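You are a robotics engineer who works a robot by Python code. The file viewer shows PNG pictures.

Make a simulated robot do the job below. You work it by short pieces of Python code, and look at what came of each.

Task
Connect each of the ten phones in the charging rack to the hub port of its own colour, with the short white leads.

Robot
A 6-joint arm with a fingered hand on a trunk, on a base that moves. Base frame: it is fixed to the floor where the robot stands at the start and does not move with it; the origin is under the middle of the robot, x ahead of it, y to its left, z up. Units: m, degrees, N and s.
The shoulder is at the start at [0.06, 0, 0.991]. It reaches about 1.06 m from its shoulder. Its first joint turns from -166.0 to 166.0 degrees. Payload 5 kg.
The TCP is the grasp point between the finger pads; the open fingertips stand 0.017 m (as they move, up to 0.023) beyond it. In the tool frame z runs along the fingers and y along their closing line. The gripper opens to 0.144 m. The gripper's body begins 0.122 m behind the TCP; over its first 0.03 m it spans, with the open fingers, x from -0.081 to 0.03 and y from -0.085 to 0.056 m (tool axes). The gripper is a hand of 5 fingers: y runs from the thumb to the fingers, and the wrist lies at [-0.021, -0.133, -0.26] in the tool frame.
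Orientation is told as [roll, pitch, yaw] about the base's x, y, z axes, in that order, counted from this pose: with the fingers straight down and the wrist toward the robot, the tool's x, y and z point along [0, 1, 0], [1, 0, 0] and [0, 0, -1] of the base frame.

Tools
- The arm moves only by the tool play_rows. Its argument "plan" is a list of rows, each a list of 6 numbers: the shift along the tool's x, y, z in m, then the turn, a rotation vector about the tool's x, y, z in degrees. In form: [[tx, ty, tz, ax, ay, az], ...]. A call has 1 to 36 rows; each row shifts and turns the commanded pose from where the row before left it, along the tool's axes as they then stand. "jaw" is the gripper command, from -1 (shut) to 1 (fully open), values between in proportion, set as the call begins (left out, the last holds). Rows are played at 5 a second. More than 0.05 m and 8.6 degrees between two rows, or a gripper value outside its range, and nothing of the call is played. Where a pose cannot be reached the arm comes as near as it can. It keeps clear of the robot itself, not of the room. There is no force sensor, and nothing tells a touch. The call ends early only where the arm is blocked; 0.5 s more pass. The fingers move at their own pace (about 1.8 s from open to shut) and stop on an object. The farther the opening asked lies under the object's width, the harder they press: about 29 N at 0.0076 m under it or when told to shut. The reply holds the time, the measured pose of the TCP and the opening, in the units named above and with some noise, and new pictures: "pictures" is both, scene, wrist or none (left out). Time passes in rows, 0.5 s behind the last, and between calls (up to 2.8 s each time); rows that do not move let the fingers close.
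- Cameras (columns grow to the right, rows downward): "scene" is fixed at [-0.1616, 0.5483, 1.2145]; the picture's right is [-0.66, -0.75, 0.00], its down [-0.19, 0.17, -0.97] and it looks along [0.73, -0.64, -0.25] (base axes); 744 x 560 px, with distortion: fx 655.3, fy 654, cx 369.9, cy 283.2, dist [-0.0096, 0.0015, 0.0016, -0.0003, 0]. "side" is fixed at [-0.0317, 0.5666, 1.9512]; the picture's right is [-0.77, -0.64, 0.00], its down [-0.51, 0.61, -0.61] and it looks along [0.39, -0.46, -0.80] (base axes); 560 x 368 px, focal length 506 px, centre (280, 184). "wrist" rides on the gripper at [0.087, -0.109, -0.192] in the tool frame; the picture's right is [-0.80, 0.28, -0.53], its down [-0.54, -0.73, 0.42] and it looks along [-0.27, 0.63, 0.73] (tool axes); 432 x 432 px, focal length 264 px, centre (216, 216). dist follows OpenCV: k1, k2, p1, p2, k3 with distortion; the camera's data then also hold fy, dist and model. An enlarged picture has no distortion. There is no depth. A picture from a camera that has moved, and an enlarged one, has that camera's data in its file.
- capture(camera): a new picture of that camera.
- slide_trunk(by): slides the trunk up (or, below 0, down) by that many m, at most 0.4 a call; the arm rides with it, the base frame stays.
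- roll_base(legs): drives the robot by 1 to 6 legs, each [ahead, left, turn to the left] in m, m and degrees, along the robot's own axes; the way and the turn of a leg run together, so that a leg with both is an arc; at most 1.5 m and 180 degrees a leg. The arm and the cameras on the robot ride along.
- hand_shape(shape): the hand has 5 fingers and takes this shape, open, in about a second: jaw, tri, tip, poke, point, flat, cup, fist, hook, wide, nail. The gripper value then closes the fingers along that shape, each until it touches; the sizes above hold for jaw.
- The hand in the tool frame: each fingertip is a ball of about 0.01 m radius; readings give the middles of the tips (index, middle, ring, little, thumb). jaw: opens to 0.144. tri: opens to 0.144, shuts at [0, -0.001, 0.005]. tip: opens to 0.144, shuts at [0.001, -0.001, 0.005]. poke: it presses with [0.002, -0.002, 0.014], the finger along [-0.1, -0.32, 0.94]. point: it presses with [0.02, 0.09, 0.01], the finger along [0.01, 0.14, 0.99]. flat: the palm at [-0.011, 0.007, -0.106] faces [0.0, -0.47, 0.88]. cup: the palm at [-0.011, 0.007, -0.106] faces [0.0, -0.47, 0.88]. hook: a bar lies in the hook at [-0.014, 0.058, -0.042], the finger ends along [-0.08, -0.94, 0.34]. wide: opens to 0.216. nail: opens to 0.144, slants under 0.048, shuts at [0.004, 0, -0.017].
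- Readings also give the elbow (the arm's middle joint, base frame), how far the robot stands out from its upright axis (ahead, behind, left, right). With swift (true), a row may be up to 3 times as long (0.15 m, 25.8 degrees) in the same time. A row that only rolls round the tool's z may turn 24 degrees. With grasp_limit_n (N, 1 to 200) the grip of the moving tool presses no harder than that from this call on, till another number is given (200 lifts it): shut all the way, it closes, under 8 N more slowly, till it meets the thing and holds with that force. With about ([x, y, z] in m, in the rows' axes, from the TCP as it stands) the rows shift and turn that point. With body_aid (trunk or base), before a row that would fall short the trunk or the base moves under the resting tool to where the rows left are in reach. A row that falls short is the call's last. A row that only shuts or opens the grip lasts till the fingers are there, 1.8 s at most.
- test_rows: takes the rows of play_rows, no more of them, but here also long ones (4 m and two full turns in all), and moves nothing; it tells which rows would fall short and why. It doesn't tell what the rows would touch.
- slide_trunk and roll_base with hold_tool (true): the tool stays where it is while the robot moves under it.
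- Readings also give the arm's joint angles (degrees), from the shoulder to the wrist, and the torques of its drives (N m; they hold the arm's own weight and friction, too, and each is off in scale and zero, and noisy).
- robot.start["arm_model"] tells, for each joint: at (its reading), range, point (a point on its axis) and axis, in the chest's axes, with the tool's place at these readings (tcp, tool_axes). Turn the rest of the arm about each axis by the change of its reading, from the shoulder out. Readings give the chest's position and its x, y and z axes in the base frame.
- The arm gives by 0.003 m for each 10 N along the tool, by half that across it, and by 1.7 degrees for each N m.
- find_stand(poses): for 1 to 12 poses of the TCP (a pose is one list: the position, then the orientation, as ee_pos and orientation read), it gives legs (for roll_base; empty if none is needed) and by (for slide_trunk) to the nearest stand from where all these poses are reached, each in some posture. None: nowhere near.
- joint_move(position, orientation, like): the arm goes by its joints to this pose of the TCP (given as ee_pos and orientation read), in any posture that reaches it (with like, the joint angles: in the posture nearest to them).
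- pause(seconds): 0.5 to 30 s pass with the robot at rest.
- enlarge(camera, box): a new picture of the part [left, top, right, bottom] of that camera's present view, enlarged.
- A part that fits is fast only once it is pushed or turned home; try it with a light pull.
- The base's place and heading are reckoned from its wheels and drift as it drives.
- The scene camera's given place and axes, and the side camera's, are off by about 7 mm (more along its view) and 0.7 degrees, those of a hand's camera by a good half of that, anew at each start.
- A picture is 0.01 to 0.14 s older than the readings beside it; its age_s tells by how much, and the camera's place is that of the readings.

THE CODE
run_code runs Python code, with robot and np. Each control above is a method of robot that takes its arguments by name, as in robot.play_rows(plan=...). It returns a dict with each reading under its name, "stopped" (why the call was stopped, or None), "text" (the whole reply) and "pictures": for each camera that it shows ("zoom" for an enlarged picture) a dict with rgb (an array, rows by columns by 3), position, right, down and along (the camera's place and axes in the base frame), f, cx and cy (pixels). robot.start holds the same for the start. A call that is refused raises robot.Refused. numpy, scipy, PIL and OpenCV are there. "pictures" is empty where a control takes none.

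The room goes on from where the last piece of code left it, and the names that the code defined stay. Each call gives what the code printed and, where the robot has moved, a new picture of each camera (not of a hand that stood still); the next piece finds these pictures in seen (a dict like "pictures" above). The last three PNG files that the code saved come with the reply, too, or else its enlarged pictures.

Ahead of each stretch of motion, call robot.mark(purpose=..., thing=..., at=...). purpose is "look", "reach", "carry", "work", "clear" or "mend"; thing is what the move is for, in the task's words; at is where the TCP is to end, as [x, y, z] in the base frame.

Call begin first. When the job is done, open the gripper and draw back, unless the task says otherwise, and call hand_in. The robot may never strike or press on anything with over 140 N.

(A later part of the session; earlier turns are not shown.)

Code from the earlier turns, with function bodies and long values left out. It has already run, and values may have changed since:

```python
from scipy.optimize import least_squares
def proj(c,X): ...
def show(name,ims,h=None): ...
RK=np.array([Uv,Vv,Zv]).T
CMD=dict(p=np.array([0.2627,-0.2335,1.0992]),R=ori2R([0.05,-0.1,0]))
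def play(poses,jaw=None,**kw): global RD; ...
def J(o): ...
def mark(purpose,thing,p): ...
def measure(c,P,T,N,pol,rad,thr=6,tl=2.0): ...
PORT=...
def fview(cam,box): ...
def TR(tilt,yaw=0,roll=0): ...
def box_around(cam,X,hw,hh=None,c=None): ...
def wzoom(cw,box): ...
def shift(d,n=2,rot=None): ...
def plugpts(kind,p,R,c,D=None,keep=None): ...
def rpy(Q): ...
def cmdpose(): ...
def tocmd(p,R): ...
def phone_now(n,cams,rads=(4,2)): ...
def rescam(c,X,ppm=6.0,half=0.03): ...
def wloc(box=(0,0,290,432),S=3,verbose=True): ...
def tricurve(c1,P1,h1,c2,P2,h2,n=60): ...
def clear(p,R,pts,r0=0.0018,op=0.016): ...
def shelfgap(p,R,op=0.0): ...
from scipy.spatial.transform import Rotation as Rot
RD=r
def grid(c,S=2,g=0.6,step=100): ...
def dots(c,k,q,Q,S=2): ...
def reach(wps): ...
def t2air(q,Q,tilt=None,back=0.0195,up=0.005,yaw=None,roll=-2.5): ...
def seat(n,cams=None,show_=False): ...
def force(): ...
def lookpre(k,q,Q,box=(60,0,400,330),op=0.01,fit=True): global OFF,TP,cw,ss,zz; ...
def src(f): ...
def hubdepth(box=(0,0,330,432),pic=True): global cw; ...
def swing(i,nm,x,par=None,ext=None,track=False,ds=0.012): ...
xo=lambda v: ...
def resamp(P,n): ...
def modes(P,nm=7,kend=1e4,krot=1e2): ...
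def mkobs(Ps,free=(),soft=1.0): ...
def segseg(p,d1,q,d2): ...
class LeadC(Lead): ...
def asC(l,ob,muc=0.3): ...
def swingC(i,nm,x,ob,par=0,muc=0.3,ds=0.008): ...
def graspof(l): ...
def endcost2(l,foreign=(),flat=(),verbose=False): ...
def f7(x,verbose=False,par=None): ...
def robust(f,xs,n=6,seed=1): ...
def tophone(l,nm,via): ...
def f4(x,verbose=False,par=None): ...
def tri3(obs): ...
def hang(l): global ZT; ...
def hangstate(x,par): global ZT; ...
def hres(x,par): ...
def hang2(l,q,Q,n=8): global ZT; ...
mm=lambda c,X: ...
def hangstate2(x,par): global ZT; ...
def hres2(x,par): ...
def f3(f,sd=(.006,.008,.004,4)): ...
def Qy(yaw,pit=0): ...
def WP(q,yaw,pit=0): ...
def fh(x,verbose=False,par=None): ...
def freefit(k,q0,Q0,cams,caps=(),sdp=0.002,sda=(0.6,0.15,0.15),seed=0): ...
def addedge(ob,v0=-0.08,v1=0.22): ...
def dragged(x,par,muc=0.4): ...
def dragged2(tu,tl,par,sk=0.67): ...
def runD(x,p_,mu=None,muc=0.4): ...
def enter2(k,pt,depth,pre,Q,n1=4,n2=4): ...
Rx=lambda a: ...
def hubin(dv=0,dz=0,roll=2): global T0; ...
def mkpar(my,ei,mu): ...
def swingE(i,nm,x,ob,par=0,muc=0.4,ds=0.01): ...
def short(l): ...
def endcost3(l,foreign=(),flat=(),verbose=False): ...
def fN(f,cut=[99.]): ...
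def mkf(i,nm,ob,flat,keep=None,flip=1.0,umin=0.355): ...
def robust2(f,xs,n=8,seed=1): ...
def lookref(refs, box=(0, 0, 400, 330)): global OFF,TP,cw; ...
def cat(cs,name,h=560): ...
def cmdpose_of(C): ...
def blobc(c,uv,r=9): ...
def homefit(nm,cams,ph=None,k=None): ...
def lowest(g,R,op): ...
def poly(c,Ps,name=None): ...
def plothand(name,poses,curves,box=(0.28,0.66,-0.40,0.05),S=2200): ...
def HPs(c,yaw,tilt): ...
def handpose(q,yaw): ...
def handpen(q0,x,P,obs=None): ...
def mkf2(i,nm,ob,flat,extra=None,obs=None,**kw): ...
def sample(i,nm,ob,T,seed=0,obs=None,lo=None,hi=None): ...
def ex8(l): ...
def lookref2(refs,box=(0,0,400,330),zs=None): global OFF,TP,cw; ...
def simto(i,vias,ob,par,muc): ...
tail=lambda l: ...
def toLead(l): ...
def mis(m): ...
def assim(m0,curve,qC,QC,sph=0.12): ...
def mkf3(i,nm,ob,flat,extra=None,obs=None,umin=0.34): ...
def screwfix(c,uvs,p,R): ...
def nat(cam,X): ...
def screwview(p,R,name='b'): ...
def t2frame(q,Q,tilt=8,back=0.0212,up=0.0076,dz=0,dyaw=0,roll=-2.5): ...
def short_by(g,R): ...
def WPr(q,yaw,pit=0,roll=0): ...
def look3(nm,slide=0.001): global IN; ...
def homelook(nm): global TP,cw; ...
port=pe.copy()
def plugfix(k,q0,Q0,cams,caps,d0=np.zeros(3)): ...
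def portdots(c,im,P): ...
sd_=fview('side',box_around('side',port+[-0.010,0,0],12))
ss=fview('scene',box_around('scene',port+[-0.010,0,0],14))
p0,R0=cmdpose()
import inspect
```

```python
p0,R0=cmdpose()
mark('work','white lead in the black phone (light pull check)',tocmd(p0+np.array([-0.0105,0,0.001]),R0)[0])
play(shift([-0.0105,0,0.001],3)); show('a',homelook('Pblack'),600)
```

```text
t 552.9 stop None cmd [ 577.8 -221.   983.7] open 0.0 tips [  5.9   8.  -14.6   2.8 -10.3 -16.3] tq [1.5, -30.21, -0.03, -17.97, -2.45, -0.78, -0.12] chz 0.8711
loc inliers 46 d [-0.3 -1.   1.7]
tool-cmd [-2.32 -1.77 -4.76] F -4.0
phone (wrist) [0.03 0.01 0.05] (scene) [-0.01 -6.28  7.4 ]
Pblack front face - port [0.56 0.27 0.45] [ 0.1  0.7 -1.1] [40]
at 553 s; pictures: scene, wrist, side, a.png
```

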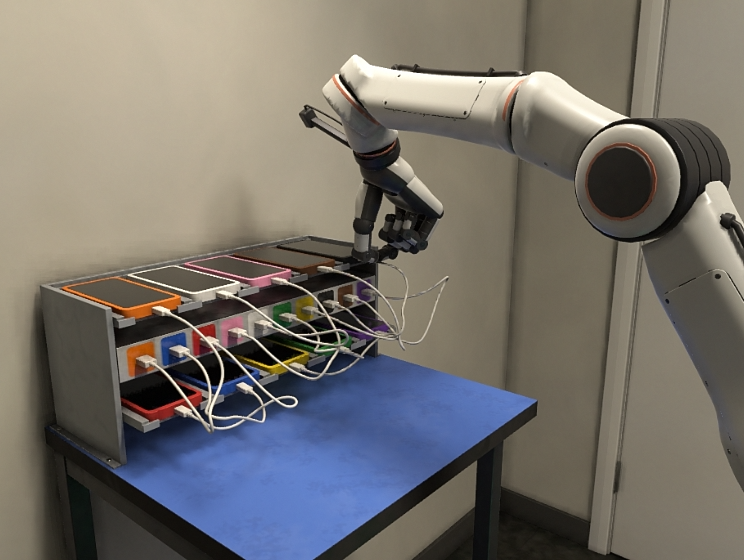

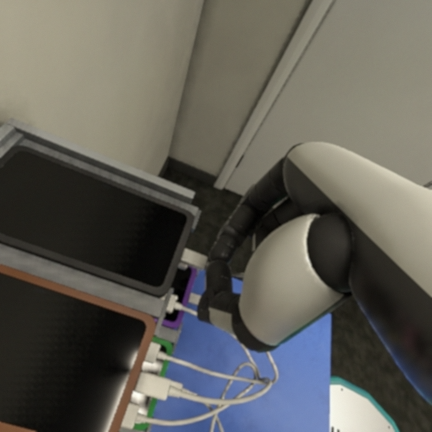

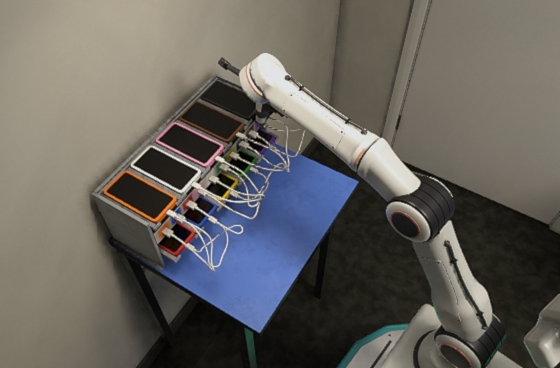

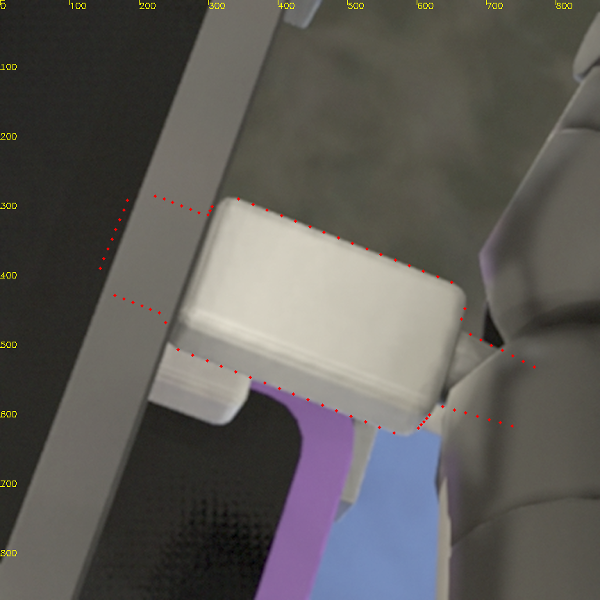

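```python
ims=seat('Pred')
show('a',ims[0],700); show('b',ims[1],600)
c=fview('scene',[100,290,320,460]); show('c',c,1100) if False else None
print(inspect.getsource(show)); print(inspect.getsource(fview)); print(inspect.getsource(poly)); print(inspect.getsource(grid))
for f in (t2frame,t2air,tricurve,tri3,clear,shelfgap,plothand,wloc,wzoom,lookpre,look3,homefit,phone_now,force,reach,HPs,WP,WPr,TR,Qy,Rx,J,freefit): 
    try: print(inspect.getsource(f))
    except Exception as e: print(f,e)
```

```text
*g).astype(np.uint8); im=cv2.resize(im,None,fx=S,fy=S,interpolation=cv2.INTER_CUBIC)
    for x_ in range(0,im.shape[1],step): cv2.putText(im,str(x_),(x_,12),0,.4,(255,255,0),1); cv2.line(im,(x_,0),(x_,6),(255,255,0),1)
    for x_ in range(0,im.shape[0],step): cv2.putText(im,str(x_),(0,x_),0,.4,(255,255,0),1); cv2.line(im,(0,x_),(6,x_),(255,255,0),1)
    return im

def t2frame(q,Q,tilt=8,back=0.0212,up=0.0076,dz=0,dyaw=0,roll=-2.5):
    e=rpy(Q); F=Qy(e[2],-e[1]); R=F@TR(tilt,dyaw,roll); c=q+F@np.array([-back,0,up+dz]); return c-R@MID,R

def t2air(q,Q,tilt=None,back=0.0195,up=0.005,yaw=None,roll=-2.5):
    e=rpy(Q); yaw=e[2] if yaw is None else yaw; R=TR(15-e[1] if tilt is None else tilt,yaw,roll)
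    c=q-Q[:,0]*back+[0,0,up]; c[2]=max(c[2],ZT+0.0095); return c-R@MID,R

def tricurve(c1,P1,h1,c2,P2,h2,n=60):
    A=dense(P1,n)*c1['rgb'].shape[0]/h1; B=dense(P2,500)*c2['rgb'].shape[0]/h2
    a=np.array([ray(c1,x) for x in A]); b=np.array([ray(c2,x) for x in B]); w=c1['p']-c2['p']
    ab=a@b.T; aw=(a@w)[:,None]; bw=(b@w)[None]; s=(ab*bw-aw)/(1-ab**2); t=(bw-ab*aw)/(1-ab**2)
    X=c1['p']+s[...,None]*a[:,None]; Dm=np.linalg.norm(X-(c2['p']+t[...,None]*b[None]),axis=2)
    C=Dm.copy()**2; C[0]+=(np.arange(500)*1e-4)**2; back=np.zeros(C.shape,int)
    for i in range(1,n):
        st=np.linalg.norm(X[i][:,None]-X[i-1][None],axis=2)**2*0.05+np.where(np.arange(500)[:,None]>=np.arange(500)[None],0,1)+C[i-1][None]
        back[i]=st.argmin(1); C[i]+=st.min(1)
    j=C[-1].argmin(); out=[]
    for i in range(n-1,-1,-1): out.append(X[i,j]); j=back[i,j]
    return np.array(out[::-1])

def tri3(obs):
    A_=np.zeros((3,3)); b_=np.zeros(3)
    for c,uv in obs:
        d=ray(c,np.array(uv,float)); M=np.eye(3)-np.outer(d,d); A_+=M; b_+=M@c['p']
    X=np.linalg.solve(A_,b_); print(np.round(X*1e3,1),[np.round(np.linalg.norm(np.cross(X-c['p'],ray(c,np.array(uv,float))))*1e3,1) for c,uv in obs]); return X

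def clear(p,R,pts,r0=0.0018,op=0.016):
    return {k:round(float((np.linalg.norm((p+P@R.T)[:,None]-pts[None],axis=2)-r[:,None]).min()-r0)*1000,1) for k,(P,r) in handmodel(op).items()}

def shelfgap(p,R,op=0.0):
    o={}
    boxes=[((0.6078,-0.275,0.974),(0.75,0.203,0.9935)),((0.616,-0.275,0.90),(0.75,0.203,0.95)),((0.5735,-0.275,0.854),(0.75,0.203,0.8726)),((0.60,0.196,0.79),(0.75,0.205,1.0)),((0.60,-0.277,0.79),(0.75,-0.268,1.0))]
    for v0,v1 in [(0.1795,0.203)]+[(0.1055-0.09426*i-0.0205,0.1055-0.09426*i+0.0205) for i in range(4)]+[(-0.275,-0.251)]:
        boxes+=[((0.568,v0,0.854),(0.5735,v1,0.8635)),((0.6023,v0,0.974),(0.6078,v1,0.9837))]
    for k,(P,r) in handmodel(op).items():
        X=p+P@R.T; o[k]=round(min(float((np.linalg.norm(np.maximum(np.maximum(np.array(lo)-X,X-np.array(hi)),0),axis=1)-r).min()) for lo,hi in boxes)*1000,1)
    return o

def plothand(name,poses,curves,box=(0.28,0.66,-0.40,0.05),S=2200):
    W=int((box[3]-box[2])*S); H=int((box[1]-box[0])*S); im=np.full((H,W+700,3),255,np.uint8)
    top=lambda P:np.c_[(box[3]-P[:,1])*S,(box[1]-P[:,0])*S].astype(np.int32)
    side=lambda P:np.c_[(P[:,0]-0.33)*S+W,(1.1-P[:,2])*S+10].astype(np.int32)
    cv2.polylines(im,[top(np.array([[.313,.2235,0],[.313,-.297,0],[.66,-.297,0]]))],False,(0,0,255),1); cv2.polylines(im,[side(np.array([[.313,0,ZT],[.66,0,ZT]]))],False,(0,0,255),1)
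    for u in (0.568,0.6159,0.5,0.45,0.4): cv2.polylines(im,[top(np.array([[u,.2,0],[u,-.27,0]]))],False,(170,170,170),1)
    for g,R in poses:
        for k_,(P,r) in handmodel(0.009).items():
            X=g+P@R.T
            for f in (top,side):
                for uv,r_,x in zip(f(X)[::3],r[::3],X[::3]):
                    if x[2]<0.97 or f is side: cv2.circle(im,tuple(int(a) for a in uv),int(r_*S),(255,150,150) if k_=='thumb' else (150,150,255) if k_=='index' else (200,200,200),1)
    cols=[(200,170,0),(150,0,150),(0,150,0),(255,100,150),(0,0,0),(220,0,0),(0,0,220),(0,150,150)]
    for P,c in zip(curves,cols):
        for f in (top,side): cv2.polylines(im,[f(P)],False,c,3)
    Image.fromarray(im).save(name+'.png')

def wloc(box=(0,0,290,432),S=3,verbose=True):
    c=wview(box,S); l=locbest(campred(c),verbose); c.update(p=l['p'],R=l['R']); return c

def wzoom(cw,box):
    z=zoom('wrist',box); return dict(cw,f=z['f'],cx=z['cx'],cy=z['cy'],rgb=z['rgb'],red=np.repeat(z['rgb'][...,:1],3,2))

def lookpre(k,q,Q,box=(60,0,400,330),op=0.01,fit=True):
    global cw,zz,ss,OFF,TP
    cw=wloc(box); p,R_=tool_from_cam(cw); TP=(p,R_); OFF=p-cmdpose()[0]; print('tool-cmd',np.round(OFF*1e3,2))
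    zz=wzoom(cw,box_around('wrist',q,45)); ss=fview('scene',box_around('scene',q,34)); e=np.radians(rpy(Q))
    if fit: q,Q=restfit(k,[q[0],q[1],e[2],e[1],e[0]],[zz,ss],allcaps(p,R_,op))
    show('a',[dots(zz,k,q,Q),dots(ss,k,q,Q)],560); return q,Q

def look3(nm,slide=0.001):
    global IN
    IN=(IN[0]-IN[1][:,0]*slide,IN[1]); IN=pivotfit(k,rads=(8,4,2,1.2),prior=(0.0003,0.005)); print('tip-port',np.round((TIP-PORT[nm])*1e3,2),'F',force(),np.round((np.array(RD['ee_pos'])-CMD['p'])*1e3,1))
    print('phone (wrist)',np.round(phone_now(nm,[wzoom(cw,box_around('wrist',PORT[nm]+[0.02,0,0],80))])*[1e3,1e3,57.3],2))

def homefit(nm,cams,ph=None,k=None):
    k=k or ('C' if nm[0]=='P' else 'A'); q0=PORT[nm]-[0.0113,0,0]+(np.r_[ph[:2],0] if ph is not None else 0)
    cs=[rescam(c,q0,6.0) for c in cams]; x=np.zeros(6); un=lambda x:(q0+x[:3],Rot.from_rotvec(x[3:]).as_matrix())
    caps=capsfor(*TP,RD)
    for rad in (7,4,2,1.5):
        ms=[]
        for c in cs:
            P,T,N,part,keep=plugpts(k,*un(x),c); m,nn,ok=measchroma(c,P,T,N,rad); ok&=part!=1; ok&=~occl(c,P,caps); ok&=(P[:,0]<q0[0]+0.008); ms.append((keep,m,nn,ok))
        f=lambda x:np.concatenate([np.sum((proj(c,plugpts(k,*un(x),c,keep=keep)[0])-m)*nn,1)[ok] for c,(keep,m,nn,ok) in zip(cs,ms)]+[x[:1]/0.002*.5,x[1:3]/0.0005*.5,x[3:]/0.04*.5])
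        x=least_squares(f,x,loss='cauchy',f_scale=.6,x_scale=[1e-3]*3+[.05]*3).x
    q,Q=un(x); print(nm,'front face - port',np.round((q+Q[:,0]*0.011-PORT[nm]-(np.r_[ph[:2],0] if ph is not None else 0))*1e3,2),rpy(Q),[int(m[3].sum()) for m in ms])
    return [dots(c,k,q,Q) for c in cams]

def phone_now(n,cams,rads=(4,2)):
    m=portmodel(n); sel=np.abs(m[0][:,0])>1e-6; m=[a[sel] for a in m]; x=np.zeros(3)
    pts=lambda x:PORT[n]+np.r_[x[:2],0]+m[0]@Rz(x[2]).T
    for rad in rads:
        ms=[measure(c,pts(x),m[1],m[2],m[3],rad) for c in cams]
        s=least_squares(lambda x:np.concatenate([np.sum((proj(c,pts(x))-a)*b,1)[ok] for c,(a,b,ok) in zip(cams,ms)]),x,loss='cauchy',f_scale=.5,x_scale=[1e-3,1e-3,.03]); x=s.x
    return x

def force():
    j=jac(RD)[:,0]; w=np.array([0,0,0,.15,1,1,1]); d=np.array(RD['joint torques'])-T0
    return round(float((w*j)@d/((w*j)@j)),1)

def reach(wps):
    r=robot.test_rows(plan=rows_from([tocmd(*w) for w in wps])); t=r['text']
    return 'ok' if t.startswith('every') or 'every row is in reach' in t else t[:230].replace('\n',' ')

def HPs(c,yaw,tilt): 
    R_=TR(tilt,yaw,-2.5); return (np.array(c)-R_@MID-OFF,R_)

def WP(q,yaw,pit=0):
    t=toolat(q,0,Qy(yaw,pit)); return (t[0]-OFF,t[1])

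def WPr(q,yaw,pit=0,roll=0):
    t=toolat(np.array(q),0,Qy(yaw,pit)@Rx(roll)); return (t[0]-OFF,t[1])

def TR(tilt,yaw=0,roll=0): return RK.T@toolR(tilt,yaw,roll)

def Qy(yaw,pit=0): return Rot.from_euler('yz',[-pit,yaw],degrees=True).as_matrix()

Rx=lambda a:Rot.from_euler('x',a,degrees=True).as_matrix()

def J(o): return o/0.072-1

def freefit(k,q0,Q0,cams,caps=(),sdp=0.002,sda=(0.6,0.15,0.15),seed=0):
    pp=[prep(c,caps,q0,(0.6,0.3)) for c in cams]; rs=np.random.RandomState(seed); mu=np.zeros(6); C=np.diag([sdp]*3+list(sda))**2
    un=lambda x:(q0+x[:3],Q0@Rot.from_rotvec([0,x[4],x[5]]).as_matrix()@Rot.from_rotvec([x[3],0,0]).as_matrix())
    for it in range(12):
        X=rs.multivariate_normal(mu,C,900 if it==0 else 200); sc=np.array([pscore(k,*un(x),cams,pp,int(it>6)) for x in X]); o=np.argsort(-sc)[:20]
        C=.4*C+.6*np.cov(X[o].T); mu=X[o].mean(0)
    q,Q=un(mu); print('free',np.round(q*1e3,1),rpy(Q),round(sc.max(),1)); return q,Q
at 553 s; pictures: a.png, b.png
```

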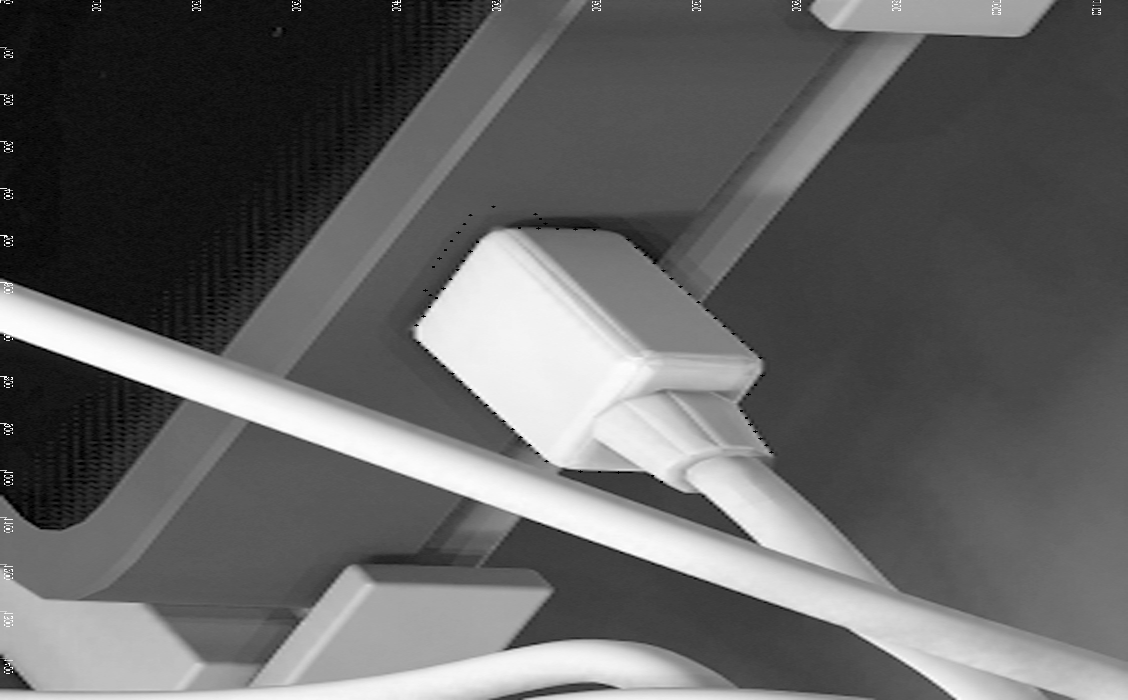

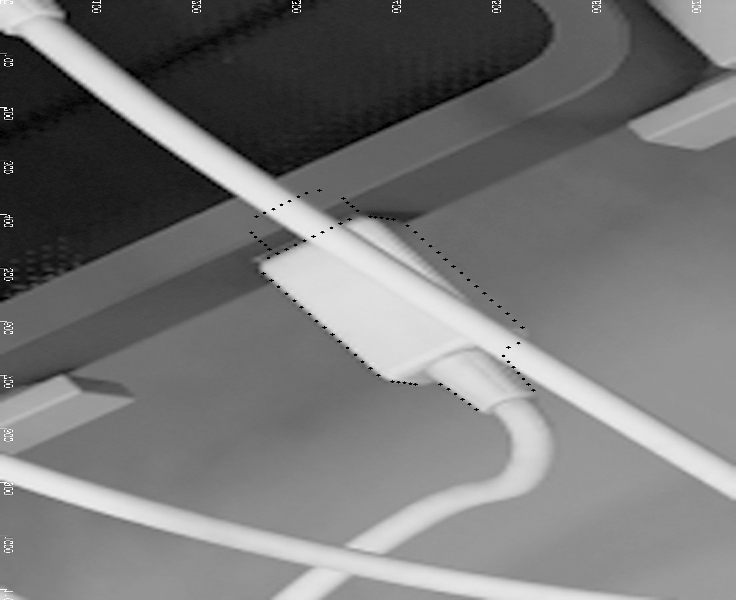

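```python
print(list(PORT))
for n in PORT:
    if n[0]=='P' and n!='Pblack':
        try: ims=seat(n)
        except Exception as e: print(n,e)
ims=seat('Pred'); show('a',ims,700)
ims=seat('Pblue'); show('b',ims,700)
```

```text
['Porange', 'Pwhite', 'Ppink', 'Pbrown', 'Pblack', 'Horange', 'Hblue', 'Hred', 'Hpink', 'Hwhite', 'Hgreen', 'Hyellow', 'Hblack', 'Hbrown', 'Hpurple', 'Pred', 'Pblue', 'Pyellow', 'Pgreen', 'Ppurple']
Porange front face - port [ 0.45 -0.01 -0.2 ] [ 3.5 -2.5  1.5] phone [-0.69 -0.31 -0.  ] [60, 60]
Pwhite front face - port [ 0.41  0.2  -0.17] [ 0.3 -0.8  0.4] phone [-0.74 -0.22  0.04] [61, 66]
Ppink front face - port [ 0.41 -0.2  -0.11] [ 4.9 -0.7 -0. ] phone [-0.8  -0.4   0.03] [62, 65]
Pbrown front face - port [ 0.63 -0.3   0.04] [ 3.5  2.  -0.2] phone [-0.76  0.69 -0.18] [61, 58]
Pred front face - port [-0.25  0.25  0.02] [ 1.4 -0.3 -1.1] phone [ 0.88  0.55 -0.05] [62, 60]
Pblue front face - port [ 0.71  0.31 -0.41] [ 0.6 -2.3  2.2] phone [-0.35  0.4  -0.19] [39, 35]
Pyellow front face - port [0.47 0.49 0.12] [-1.7 -0.4  0.8] phone [-0.77  0.66 -0.05] [59, 66]
Pgreen front face - port [ 0.58  0.02 -0.13] [ 2.7 -0.1 -0.1] phone [-0.76  0.5  -0.05] [43, 66]
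Ppurple front face - port [ 0.42 -0.32 -0.14] [4.7 0.1 0.9] phone [-0.86  0.27 -0.13] [39, 36]
Pred front face - port [-0.26  0.26  0.02] [ 1.4 -0.3 -1.1] phone [ 0.88  0.55 -0.05] [62, 60]
Pblue front face - port [ 0.76  0.31 -0.38] [ 0.8 -3.7  2.7] phone [-0.35  0.4  -0.19] [42, 34]
at 553 s; pictures: a.png, b.png
```

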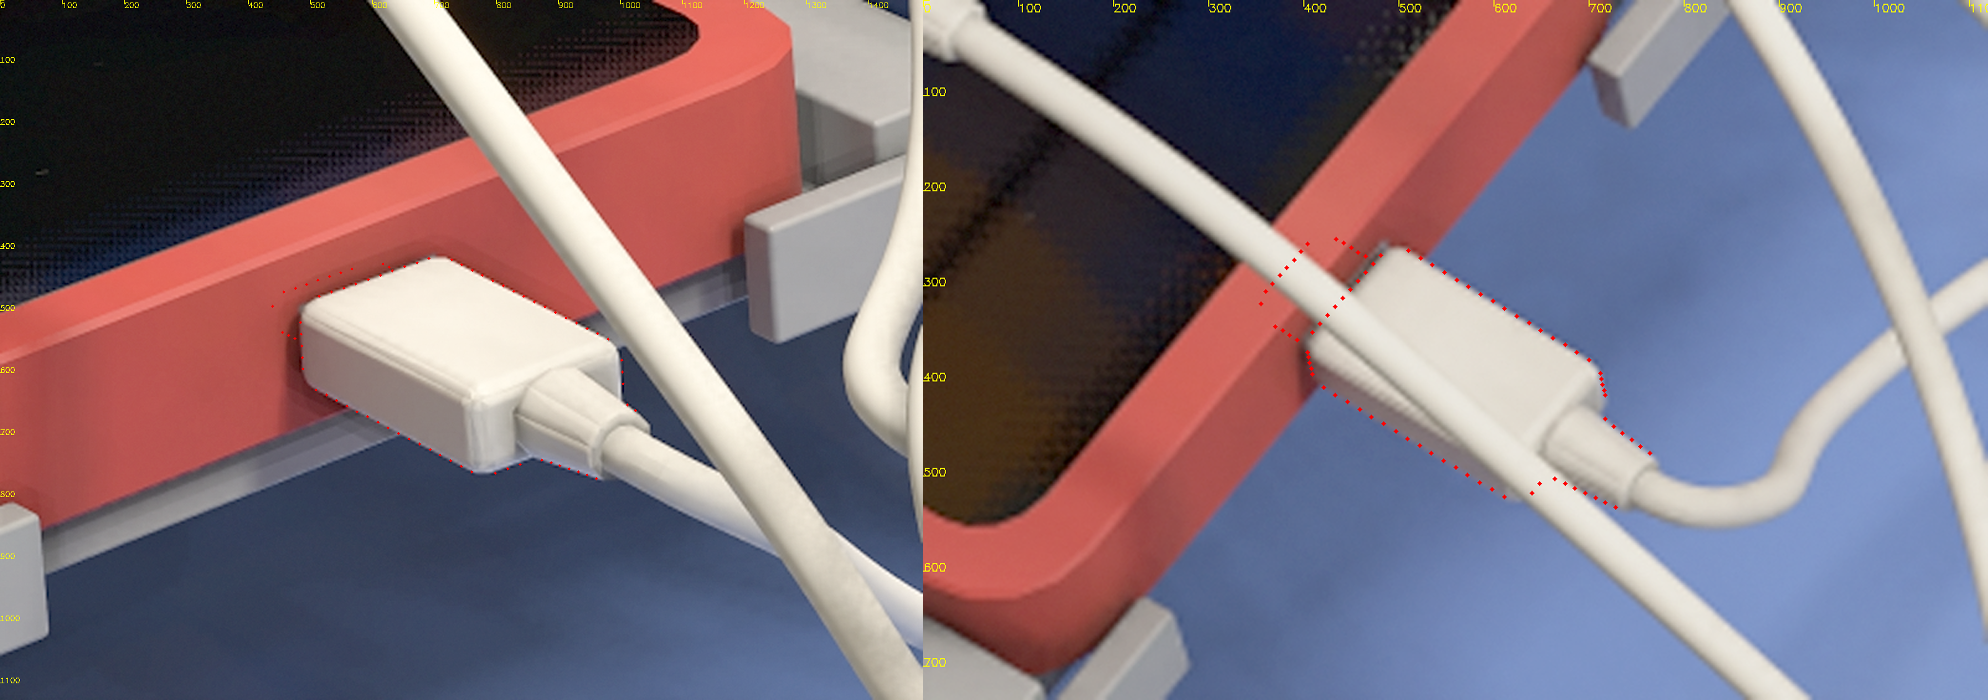

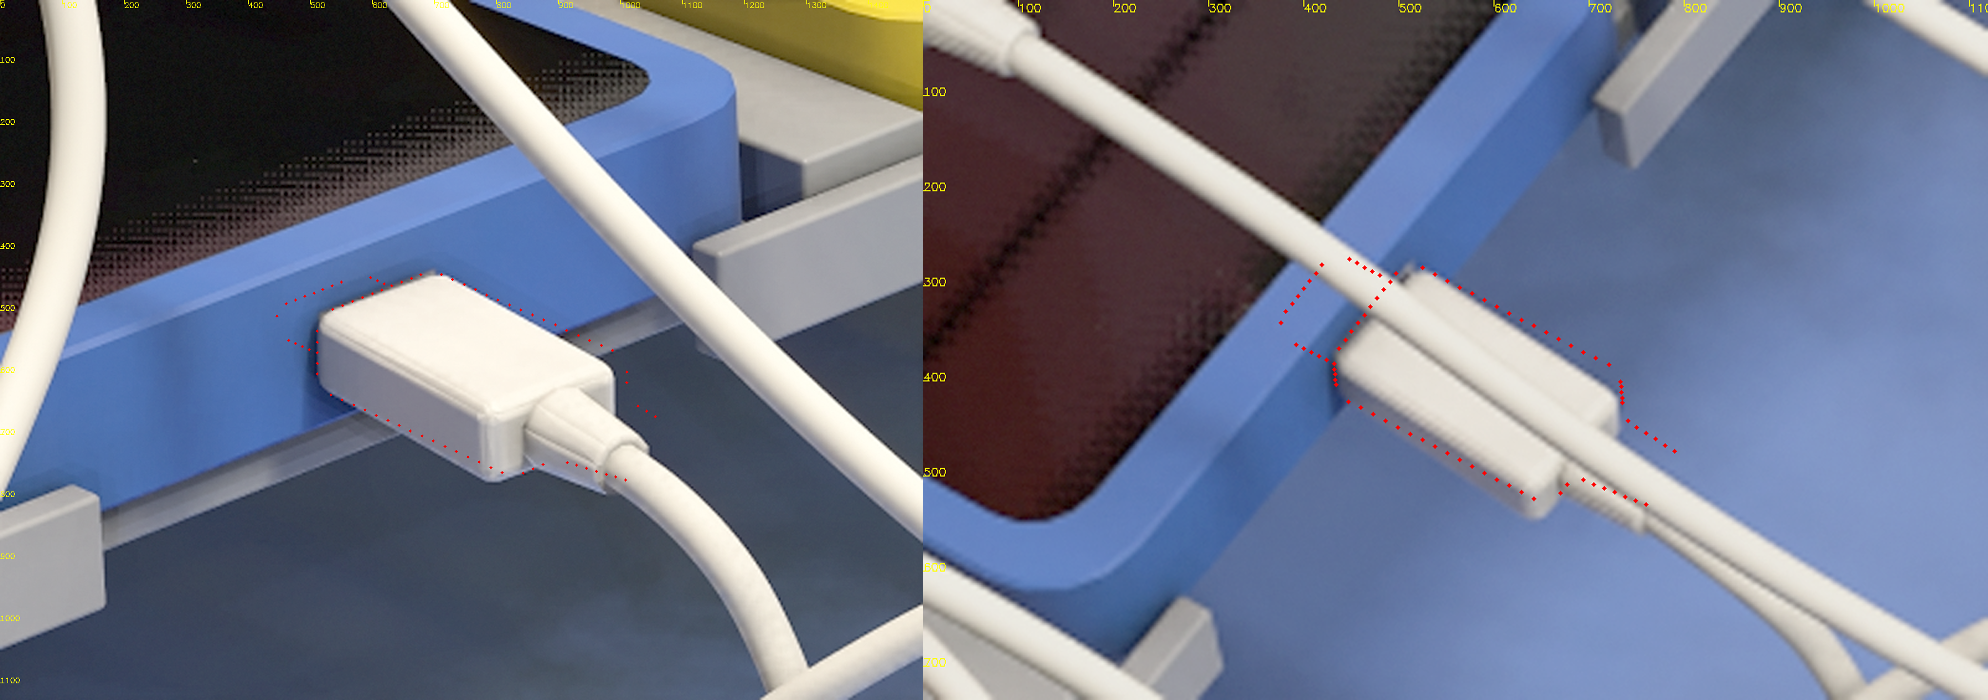

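```python
def seat2(n,cams=None,ph=None):
    k='C' if n[0]=='P' else 'A'; q0=PORT[n]-[0.0113,0,0]
    cams=cams or [fview('scene',box_around('scene',q0,26)),fview('side',box_around('side',q0,16))]
    if ph is None:
        ph=phone_now(n,[fview('scene',box_around('scene',PORT[n]+[0.01,0,0],60)),fview('side',box_around('side',PORT[n]+[0.02,0,0],40))]) if k=='C' else np.zeros(3)
    cs=[]
    for c in cams:
        r=rescam(c,q0,8.0); m=r['raw'].min(2).astype(np.float32); r['rgb']=np.repeat(m[...,None],3,2); cs.append(r)
    P0=PORT[n]+np.r_[ph[:2],0]
    def un(x):
        Q=Rot.from_rotvec(x[3:]).as_matrix(); return P0+x[:3]-Q[:,0]*0.011,Q
    x=np.zeros(6)
    for rad in (10,6,3,2):
        ms=[]
        for c in cs:
            P,T,N,part,keep=plugpts(k,*un(x),c); m,nn,ok=measure(c,P,T,N,-np.ones(len(P)),rad,thr=4,tl=2.0); ok&=part!=1; ms.append((keep,m,nn,ok))
        f=lambda x:np.concatenate([np.sum((proj(c,plugpts(k,*un(x),c,keep=keep)[0])-m)*nn,1)[ok] for c,(keep,m,nn,ok) in zip(cs,ms)]+[x[:1]/0.002*.5,x[1:3]/0.0003*.5,x[3:]/0.02*.5])
        x=least_squares(f,x,loss='cauchy',f_scale=.8,x_scale=[1e-3]*3+[.05]*3).x
    q,Q=un(x); print(n,'front - port',np.round(x[:3]*1e3,2),rpy(Q),'phone',np.round(ph*[1e3,1e3,57.3],2),[int(m[3].sum()) for m in ms])
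    return [dots(c,k,q,Q) for c in cams]
IM={}
for n in PORT:
    if n[0]=='P' and n!='Pblack': IM[n]=seat2(n)
show('a',IM['Pblue'],700); show('b',IM['Pyellow'],700); show('c',IM['Pred'],700)
```

```text
Porange front - port [ 0.08  0.12 -0.19] [ 4.4 -2.3  1.4] phone [-0.69 -0.31 -0.01] [58, 55]
Pwhite front - port [ 0.39  0.18 -0.17] [ 0.4 -0.6  0. ] phone [-0.74 -0.22  0.04] [60, 50]
Ppink front - port [ 0.34 -0.18 -0.13] [ 5.4 -0.6 -0.1] phone [-0.8  -0.4   0.04] [62, 64]
Pbrown front - port [ 0.38 -0.38  0.01] [ 4.5  2.1 -0.6] phone [-0.76  0.69 -0.19] [62, 55]
Pred front - port [-0.36  0.3   0.  ] [ 2.1  0.1 -1.3] phone [ 0.88  0.55 -0.05] [60, 53]
Pblue front - port [ 0.06  0.72 -0.25] [ 3.1 -3.3  3.1] phone [-0.35  0.38 -0.16] [35, 23]
Pyellow front - port [0.37 0.37 0.01] [-0.8  0.   0.3] phone [-0.77  0.66 -0.04] [56, 64]
Pgreen front - port [ 0.4  -0.03 -0.2 ] [ 3.9  0.3 -0.6] phone [-0.77  0.5  -0.05] [34, 62]
Ppurple front - port [ 0.45 -0.05 -0.17] [ 2.7 -0.7  1.7] phone [-0.86  0.27 -0.13] [35, 42]
at 553 s; pictures: a.png, b.png, c.png
```

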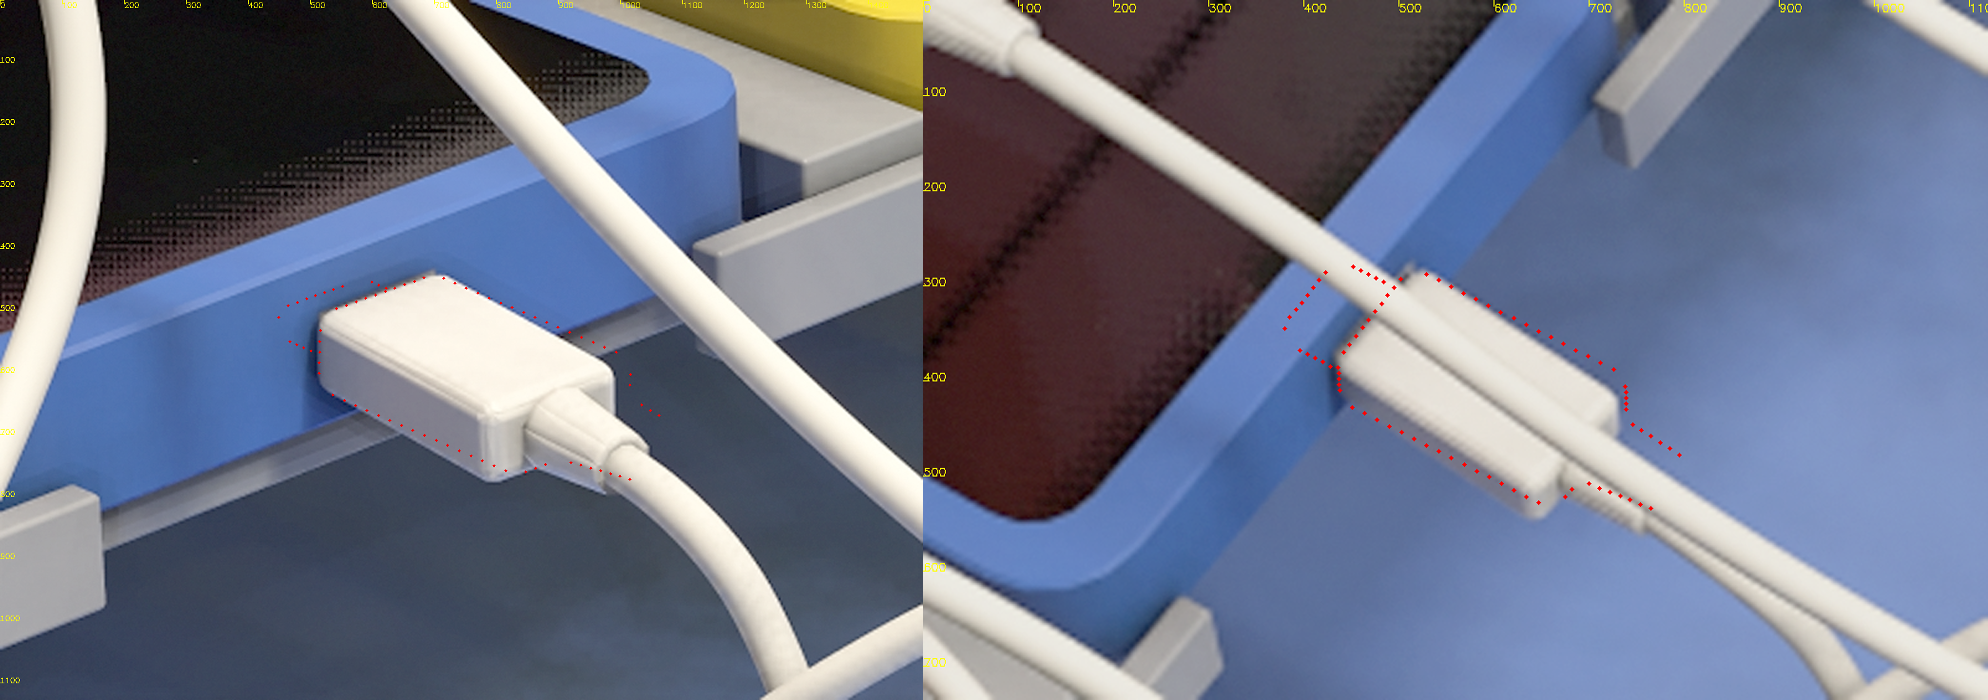

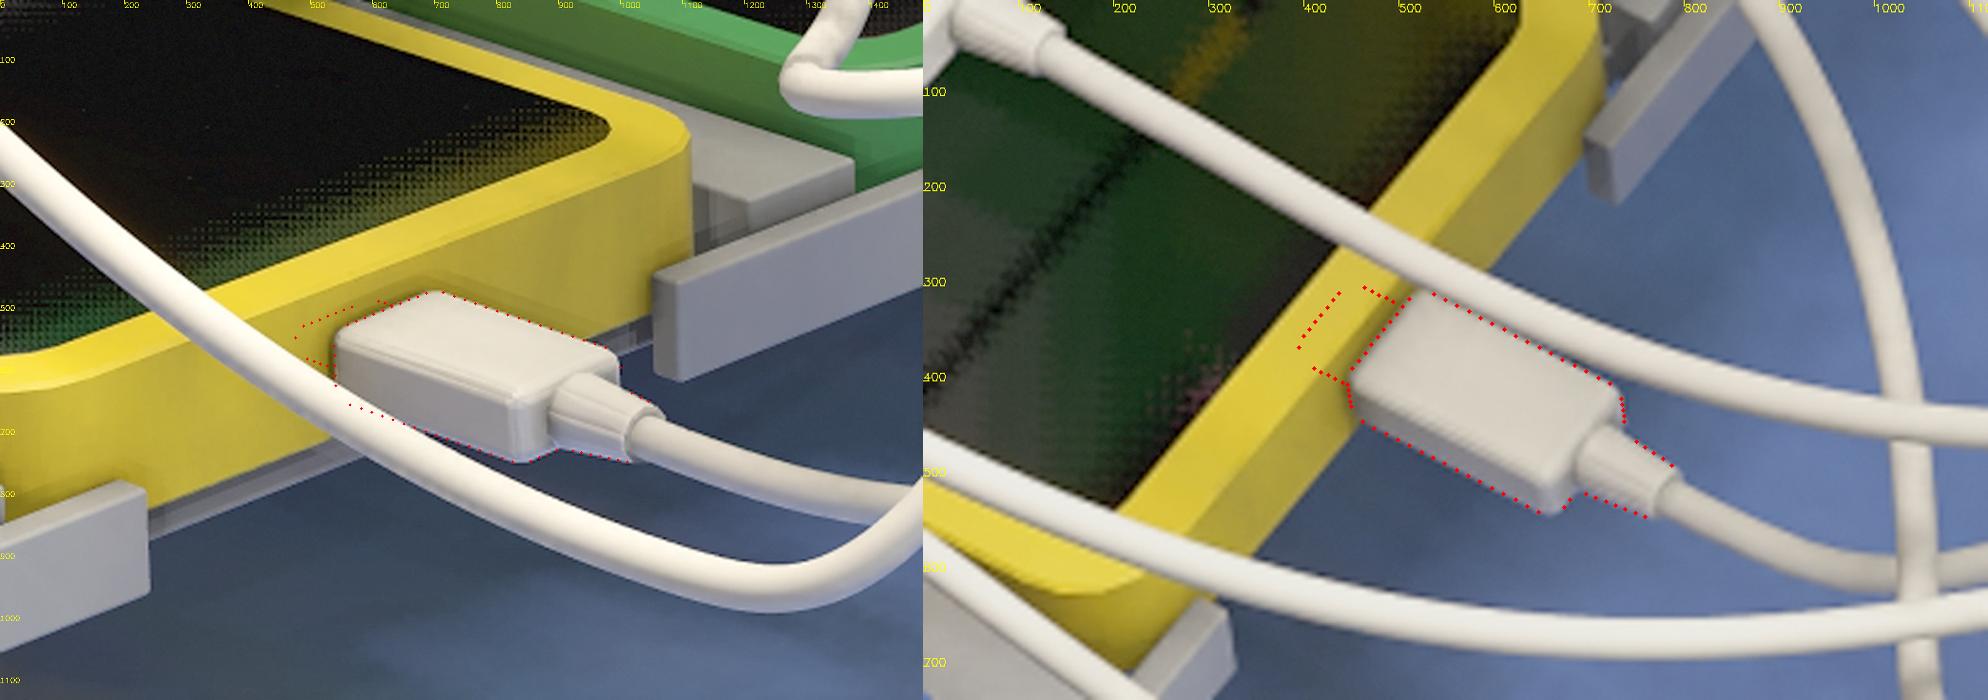

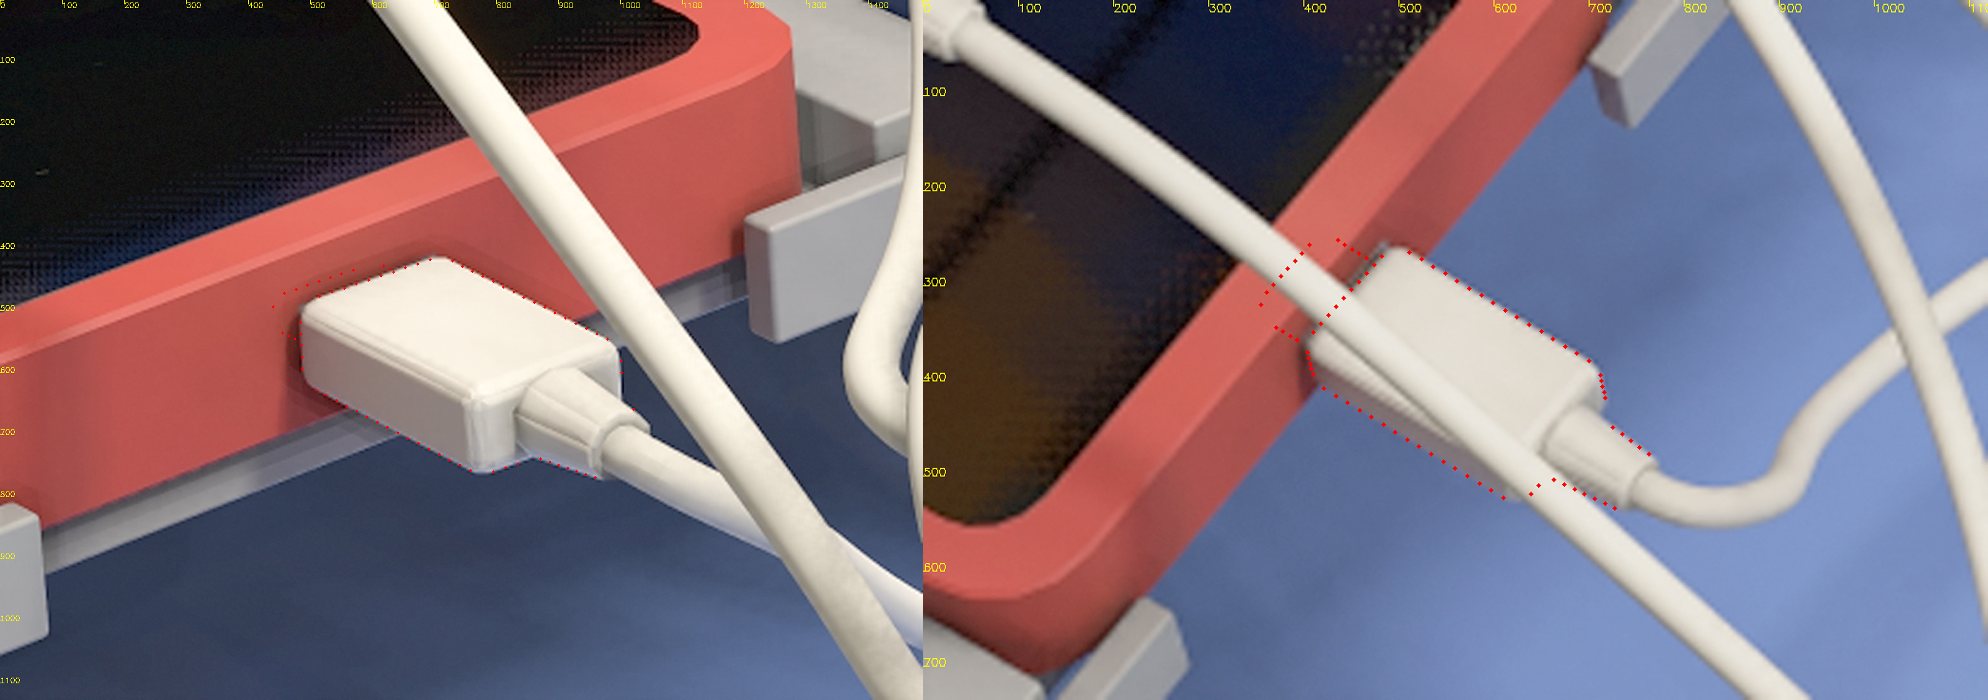

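```python
def seat3(n,cams=None,ph=None,starts=None):
    k='C' if n[0]=='P' else 'A'; q0=PORT[n]-[0.0113,0,0]
    cams=cams or [fview('scene',box_around('scene',q0,26)),fview('side',box_around('side',q0,16))]
    if ph is None:
        ph=phone_now(n,[fview('scene',box_around('scene',PORT[n]+[0.01,0,0],60)),fview('side',box_around('side',PORT[n]+[0.02,0,0],40))]) if k=='C' else np.zeros(3)
    cs=[]
    for c in cams:
        r=rescam(c,q0,8.0); m=r['raw'].min(2).astype(np.float32); r['rgb']=np.repeat(m[...,None],3,2); cs.append(r)
    P0=PORT[n]+np.r_[ph[:2],0]
    def un(x):
        Q=Rot.from_rotvec(x[3:]).as_matrix(); return P0+x[:3]-Q[:,0]*0.011,Q
    res=[]
    for pit in (-0.08,0,0.08):
      for yaw in (-0.08,0,0.08):
        x=np.array([0,0,0,0,pit,yaw],float)
        for rad in (10,6,3,2):
            ms=[]
            for c in cs:
                P,T,N,part,keep=plugpts(k,*un(x),c); m,nn,ok=measure(c,P,T,N,-np.ones(len(P)),rad,thr=8,tl=2.0); ok&=part!=1; ms.append((keep,m,nn,ok))
            f=lambda x:np.concatenate([np.sum((proj(c,plugpts(k,*un(x),c,keep=keep)[0])-m)*nn,1)[ok] for c,(keep,m,nn,ok) in zip(cs,ms)]+[x[:1]/0.002*.5,x[1:3]/0.0005*.5,x[3:]/0.06*.5])
            x=least_squares(f,x,loss='cauchy',f_scale=.8,x_scale=[1e-3]*3+[.05]*3).x
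        r=f(x)[:-6]; res.append((np.exp(-r**2/2/0.6**2).sum(),x))
    sc,x=max(res,key=lambda t:t[0])
    q,Q=un(x); print(n,'front - port',np.round(x[:3]*1e3,2),rpy(Q),'phone',np.round(ph*[1e3,1e3,57.3],2),round(sc))
    return [dots(c,k,q,Q) for c in cams]
for n in PORT:
    if n not in('Pblack',): IM[n]=seat3(n)
show('a',IM['Pblue'],700); show('b',IM['Porange'],700)
```

```text
Porange front - port [ 0.07  0.12 -0.19] [ 4.4 -2.3  1.4] phone [-0.69 -0.31 -0.  ] 96
Pwhite front - port [ 0.37  0.18 -0.17] [ 0.5 -0.6  0.1] phone [-0.74 -0.22  0.04] 90
Ppink front - port [ 0.37 -0.18 -0.13] [ 5.4 -0.6 -0.1] phone [-0.8  -0.4   0.03] 102
Pbrown front - port [ 0.46 -0.37  0.  ] [ 4.5  2.1 -0.6] phone [-0.76  0.68 -0.18] 83
Horange front - port [-0.13  0.37  0.05] [ 0.7 -1.  -0.1] phone [0. 0. 0.] 110
Hblue front - port [-0.19  0.14 -0.06] [-0.2 -2.1  0.9] phone [0. 0. 0.] 85
Hred front - port [ 0.    0.35 -0.1 ] [ 0.3 -2.3  0.1] phone [0. 0. 0.] 96
Hpink front - port [0.03 0.16 0.06] [-0.1  0.4  0.2] phone [0. 0. 0.] 66
Hwhite front - port [0.06 0.37 0.04] [1.3 0.5 0.2] phone [0. 0. 0.] 74
Hgreen front - port [-0.23  0.07  0.01] [0.2 0.7 1.9] phone [0. 0. 0.] 93
Hyellow front - port [-0.09  0.31  0.13] [-0.4  1.2  0.2] phone [0. 0. 0.] 89
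Hblack front - port [ 0.03  0.02 -0.01] [ 2.  -0.3  0.1] phone [0. 0. 0.] 75
Hbrown front - port [-0.28  0.33  0.06] [ 1.4  0.2 -1. ] phone [0. 0. 0.] 91
Hpurple front - port [-0.03 -0.12 -0.12] [ 1.6 -1.6  0.9] phone [0. 0. 0.] 48
Pred front - port [-0.34  0.27 -0.01] [ 2.1  0.1 -1.4] phone [ 0.88  0.55 -0.05] 84
Pblue front - port [ 0.01  0.27 -0.22] [ 1.2 -3.5 -3.3] phone [-0.35  0.4  -0.19] 78
Pyellow front - port [0.38 0.37 0.01] [-0.8  0.   0.2] phone [-0.77  0.66 -0.04] 100
Pgreen front - port [ 0.42 -0.05 -0.22] [ 3.9  0.4 -0.7] phone [-0.77  0.5  -0.06] 69
Ppurple front - port [ 0.52 -0.1  -0.2 ] [ 3.  -0.6  1.5] phone [-0.86  0.25 -0.12] 48
at 553 s; pictures: a.png, b.png
```

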